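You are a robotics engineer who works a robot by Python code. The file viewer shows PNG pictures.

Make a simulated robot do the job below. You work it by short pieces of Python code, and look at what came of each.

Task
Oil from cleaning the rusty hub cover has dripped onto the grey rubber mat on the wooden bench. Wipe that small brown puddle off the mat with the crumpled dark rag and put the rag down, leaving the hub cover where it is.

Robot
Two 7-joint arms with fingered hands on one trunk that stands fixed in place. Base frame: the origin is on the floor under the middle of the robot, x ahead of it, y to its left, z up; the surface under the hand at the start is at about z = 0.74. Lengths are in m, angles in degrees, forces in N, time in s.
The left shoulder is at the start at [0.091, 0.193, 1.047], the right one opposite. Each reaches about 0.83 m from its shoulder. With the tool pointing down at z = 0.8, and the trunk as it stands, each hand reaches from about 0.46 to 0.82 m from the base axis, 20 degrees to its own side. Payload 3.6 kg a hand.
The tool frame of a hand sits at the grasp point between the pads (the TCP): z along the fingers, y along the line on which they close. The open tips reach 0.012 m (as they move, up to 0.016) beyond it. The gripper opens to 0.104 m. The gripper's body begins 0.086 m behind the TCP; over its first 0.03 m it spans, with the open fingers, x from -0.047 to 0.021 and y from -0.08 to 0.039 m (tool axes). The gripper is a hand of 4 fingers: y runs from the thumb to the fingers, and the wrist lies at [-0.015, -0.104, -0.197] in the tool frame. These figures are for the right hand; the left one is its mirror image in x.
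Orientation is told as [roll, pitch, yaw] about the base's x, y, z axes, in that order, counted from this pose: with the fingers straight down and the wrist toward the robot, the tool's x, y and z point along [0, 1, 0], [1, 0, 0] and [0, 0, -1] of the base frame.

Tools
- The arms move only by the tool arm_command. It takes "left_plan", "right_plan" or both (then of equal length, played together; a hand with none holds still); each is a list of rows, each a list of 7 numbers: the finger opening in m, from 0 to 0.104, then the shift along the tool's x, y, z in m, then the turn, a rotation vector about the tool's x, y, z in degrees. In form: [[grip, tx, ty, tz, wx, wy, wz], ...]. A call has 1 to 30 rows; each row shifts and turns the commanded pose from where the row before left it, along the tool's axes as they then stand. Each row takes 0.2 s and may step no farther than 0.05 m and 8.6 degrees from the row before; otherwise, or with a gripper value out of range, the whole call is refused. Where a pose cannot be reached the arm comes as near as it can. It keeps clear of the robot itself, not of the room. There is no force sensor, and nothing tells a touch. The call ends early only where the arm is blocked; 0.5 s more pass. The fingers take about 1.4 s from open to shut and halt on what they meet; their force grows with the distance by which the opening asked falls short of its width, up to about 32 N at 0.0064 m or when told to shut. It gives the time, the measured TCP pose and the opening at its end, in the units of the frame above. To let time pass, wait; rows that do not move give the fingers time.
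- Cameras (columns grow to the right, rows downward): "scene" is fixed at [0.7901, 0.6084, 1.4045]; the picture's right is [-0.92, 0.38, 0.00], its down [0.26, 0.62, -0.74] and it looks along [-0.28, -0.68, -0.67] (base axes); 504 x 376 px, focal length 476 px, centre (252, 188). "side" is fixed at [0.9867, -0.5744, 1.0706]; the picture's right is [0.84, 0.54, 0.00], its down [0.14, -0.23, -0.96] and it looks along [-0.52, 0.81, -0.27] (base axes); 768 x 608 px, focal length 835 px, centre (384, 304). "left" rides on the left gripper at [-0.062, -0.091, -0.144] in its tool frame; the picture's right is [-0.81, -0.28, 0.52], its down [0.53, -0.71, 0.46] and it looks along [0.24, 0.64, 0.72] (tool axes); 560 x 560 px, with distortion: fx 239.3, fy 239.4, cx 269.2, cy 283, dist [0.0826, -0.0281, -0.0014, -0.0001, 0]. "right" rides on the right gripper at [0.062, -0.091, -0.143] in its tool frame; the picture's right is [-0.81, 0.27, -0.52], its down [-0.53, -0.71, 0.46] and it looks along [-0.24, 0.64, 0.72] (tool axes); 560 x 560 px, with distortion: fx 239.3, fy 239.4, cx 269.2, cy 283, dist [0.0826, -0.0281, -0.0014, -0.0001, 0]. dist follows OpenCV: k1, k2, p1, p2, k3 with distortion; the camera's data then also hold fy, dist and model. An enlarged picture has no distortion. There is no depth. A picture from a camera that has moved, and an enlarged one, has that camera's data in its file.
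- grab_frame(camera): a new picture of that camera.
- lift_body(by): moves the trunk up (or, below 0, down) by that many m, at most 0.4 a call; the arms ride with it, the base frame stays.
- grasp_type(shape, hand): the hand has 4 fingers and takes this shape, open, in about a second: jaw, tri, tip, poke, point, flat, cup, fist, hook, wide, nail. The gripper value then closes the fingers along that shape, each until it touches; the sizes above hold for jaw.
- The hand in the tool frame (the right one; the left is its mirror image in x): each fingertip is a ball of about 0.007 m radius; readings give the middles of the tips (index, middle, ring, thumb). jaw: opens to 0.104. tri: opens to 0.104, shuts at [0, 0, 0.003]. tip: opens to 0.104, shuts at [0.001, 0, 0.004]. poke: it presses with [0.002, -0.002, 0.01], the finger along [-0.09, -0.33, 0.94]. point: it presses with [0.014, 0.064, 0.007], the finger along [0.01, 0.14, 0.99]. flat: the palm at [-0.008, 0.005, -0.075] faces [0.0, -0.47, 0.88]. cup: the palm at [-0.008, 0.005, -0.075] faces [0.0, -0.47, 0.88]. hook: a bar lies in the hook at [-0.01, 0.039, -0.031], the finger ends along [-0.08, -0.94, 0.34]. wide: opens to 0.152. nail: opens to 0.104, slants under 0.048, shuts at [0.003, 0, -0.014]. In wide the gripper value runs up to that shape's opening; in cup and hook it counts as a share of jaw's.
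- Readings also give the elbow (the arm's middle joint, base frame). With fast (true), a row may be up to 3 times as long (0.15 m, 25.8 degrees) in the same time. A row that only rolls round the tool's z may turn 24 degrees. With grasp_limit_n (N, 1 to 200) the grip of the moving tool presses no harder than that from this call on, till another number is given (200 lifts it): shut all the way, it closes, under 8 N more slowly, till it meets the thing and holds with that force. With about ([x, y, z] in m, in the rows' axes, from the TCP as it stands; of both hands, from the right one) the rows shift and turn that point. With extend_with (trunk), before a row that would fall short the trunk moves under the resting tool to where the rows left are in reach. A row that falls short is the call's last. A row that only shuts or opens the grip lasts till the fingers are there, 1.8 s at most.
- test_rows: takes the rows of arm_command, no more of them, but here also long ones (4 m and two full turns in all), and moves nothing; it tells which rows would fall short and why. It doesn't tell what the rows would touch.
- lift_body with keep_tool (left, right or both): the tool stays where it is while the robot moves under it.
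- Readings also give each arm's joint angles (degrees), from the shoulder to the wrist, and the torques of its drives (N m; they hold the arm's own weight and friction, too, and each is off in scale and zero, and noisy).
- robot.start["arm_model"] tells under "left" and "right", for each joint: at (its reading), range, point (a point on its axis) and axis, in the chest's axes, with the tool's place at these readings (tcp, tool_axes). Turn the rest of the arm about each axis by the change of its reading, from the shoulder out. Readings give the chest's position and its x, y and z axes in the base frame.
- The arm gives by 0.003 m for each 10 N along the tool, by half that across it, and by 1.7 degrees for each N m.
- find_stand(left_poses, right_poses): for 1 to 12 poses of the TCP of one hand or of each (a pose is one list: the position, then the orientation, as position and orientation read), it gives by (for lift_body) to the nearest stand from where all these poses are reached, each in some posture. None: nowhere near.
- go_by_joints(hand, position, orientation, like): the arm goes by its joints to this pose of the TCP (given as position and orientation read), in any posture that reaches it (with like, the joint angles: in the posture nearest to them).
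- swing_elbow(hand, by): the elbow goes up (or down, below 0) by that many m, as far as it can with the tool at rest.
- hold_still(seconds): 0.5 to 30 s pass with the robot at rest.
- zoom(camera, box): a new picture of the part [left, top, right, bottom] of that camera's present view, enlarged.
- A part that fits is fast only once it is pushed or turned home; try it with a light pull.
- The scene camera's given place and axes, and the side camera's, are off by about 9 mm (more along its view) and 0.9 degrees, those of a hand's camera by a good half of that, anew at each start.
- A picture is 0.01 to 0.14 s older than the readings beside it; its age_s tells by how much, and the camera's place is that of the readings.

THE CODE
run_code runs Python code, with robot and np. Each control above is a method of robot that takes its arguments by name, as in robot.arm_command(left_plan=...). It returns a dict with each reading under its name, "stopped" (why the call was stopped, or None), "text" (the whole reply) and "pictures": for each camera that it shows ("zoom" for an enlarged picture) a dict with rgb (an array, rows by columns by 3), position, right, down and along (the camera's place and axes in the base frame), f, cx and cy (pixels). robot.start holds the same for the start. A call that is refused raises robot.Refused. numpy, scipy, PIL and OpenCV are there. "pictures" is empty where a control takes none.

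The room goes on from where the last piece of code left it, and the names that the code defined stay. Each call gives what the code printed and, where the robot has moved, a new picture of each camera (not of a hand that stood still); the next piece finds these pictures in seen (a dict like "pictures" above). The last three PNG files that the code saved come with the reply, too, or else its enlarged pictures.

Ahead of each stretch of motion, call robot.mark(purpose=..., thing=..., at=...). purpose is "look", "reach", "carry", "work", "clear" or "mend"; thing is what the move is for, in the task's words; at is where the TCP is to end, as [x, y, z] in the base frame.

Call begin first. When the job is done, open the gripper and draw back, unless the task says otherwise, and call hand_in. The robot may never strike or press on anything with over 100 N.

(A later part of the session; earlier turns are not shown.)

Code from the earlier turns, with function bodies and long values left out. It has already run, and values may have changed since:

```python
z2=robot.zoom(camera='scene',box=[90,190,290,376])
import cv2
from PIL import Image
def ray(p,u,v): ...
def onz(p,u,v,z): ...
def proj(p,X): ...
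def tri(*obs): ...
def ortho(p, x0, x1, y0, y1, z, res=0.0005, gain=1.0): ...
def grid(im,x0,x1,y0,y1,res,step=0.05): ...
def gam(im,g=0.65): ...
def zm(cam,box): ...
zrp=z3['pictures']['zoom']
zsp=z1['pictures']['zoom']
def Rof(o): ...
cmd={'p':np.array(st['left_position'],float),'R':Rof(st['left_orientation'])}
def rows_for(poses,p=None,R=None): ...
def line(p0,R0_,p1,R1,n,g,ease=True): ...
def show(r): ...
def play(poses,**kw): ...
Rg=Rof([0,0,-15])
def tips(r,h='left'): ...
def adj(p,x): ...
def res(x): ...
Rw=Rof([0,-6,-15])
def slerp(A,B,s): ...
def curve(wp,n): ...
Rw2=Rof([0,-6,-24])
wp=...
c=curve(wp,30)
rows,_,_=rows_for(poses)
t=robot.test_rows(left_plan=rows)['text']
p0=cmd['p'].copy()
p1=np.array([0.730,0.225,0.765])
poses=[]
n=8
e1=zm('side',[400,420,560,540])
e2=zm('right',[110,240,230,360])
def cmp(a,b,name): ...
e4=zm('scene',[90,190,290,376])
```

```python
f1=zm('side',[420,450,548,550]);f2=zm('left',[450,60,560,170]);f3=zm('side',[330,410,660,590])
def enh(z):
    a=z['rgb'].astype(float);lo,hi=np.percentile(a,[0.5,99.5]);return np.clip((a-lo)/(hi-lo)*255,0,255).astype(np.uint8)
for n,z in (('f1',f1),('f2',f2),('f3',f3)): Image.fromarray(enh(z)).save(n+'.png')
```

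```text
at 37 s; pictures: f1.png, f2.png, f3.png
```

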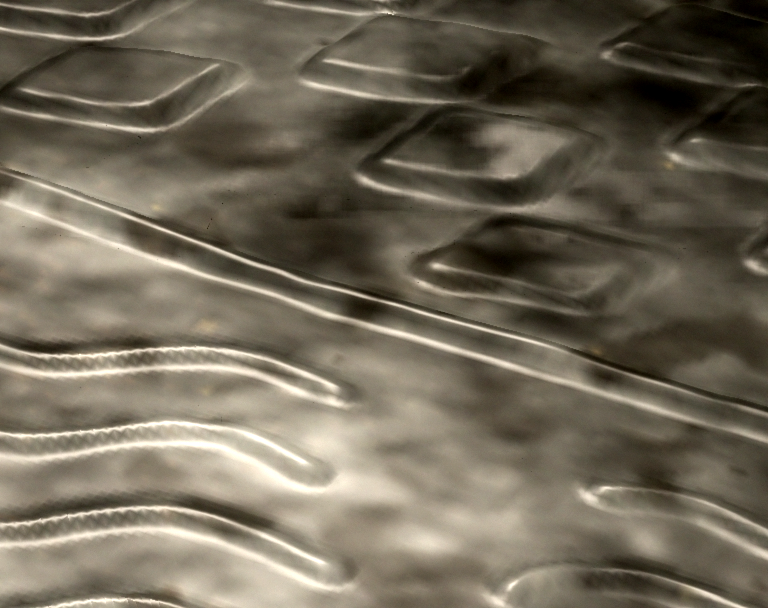

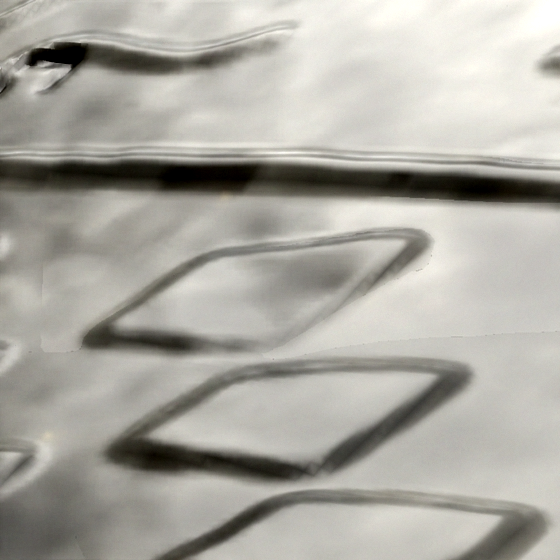

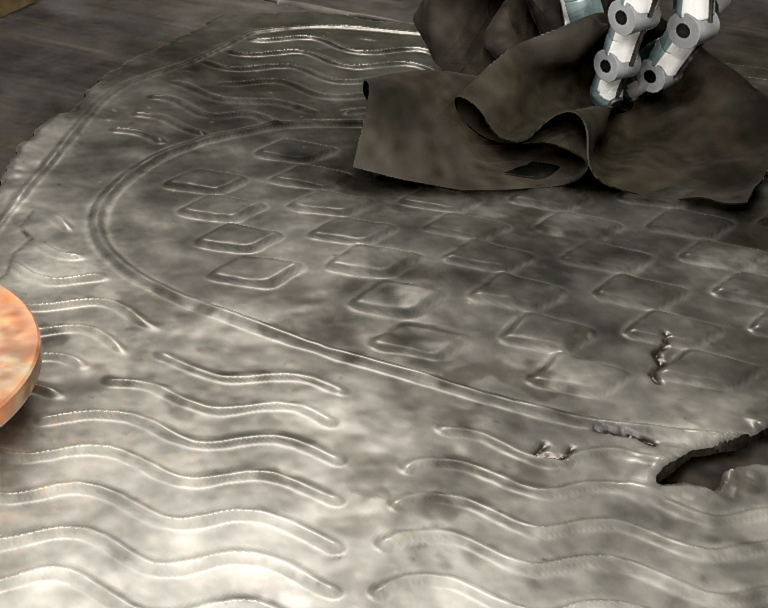

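View /workdir/runs/start0/a.png

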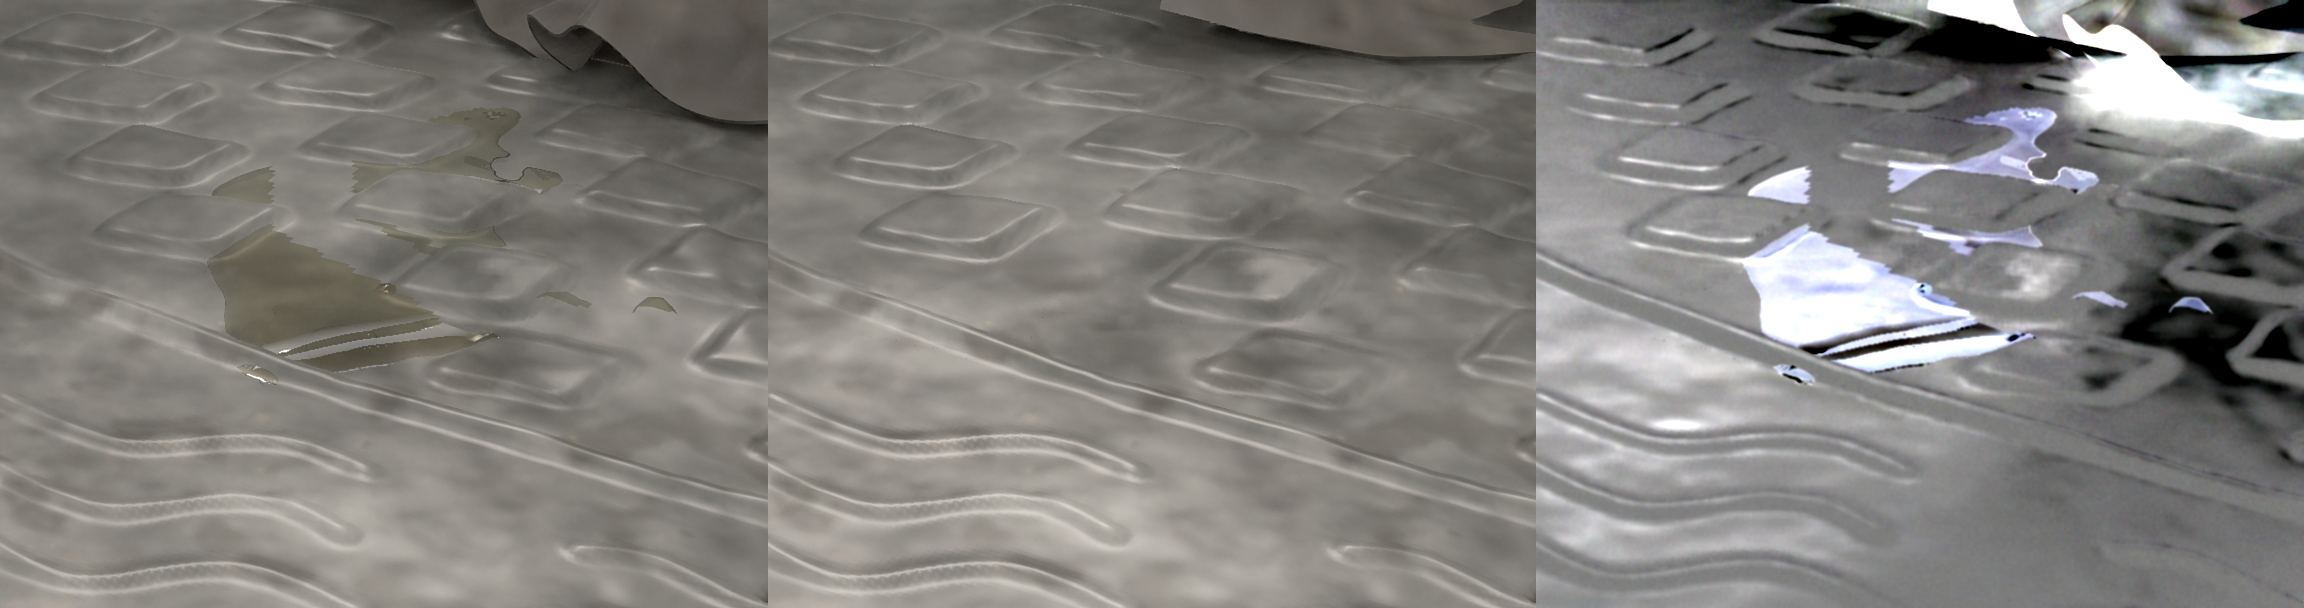

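```python
p0=cmd['p'].copy();p1=np.array([0.64,0.28,0.95])
poses=[]
for q,g in (([0.730,0.225,0.772],0.09),([0.730,0.225,0.786],0.104),([0.729,0.226,0.810],0.104),([0.724,0.229,0.842],0.104),([0.711,0.237,0.876],0.104),([0.690,0.250,0.906],0.104),([0.667,0.264,0.930],0.104),([0.648,0.275,0.944],0.104),(p1,0.104)):
    poses.append((g,q,Rg))
rows,p,R=rows_for(poses)
robot.mark(purpose='clear',thing='crumpled dark rag',at=list(p1))
r=robot.arm_command(left_plan=[[0.07,0,0,0,0,0,0]]+rows);cmd['p']=p;show(r)
g1=zm('side',[400,300,740,560])
```

```text
stopped None
clock 40.2
left_position [0.6407, 0.2804, 0.9507]
left_orientation [0.1, 0.1, -14.9]
left_grip_width 0.0977
left_fingertips [[-0.0061, 0.0577, 0.0031], [0.0104, 0.0588, 0.0044], [0.0281, 0.0586, 0.0002], [-0.0003, -0.0604, -0.0003]]
left_joint angles [103.3, 43.5, -32.4, 85.5, 59.4, -91.7, 7.9]
left_joint torques [11.25, 1.11, 7.86, 3.61, 0.1, 0.53, -0.22]
left_elbow [0.3176, 0.3988, 0.9795]
chest position [0.0754, 0.0003, 1.0589]
at 40 s; pictures: scene, left, side, 062_zoom.png
```

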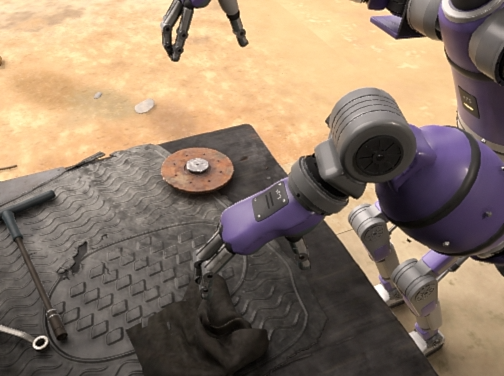

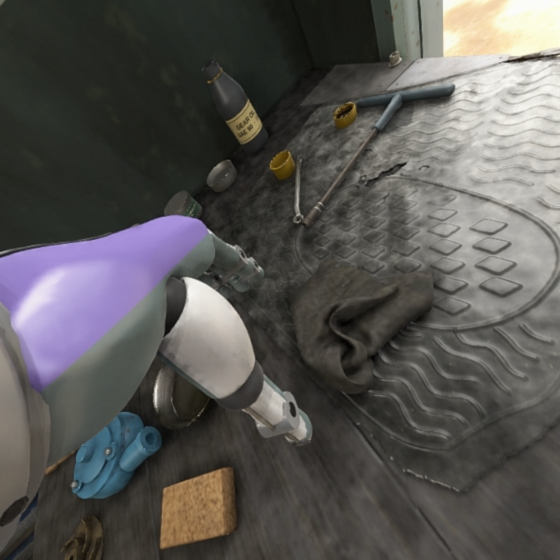

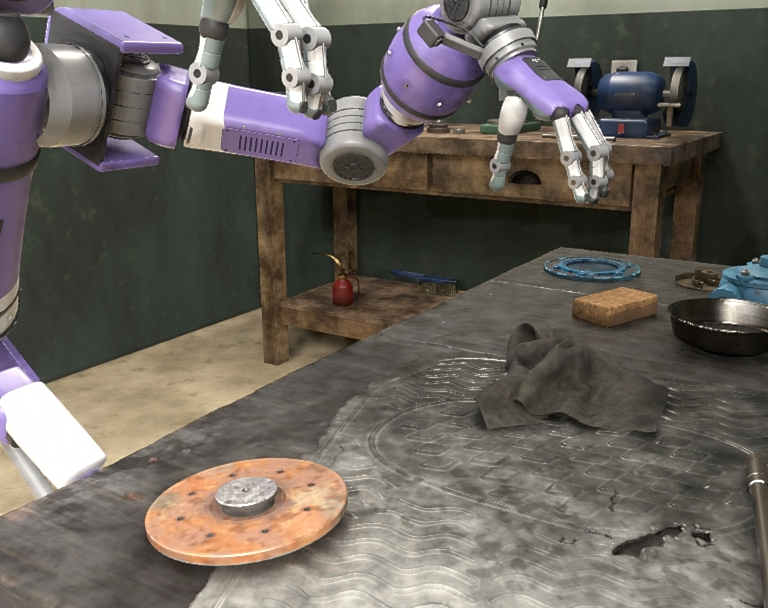

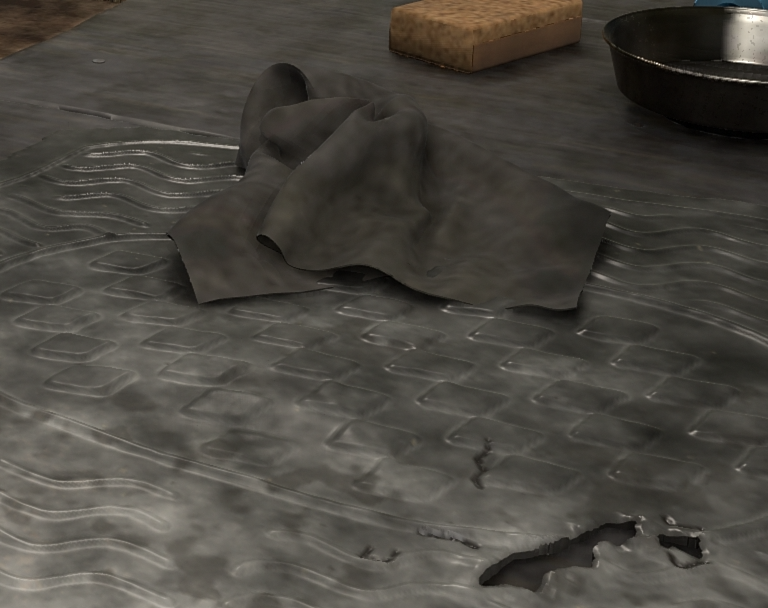

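Request:
hand_in()

```text
Handed in.
```

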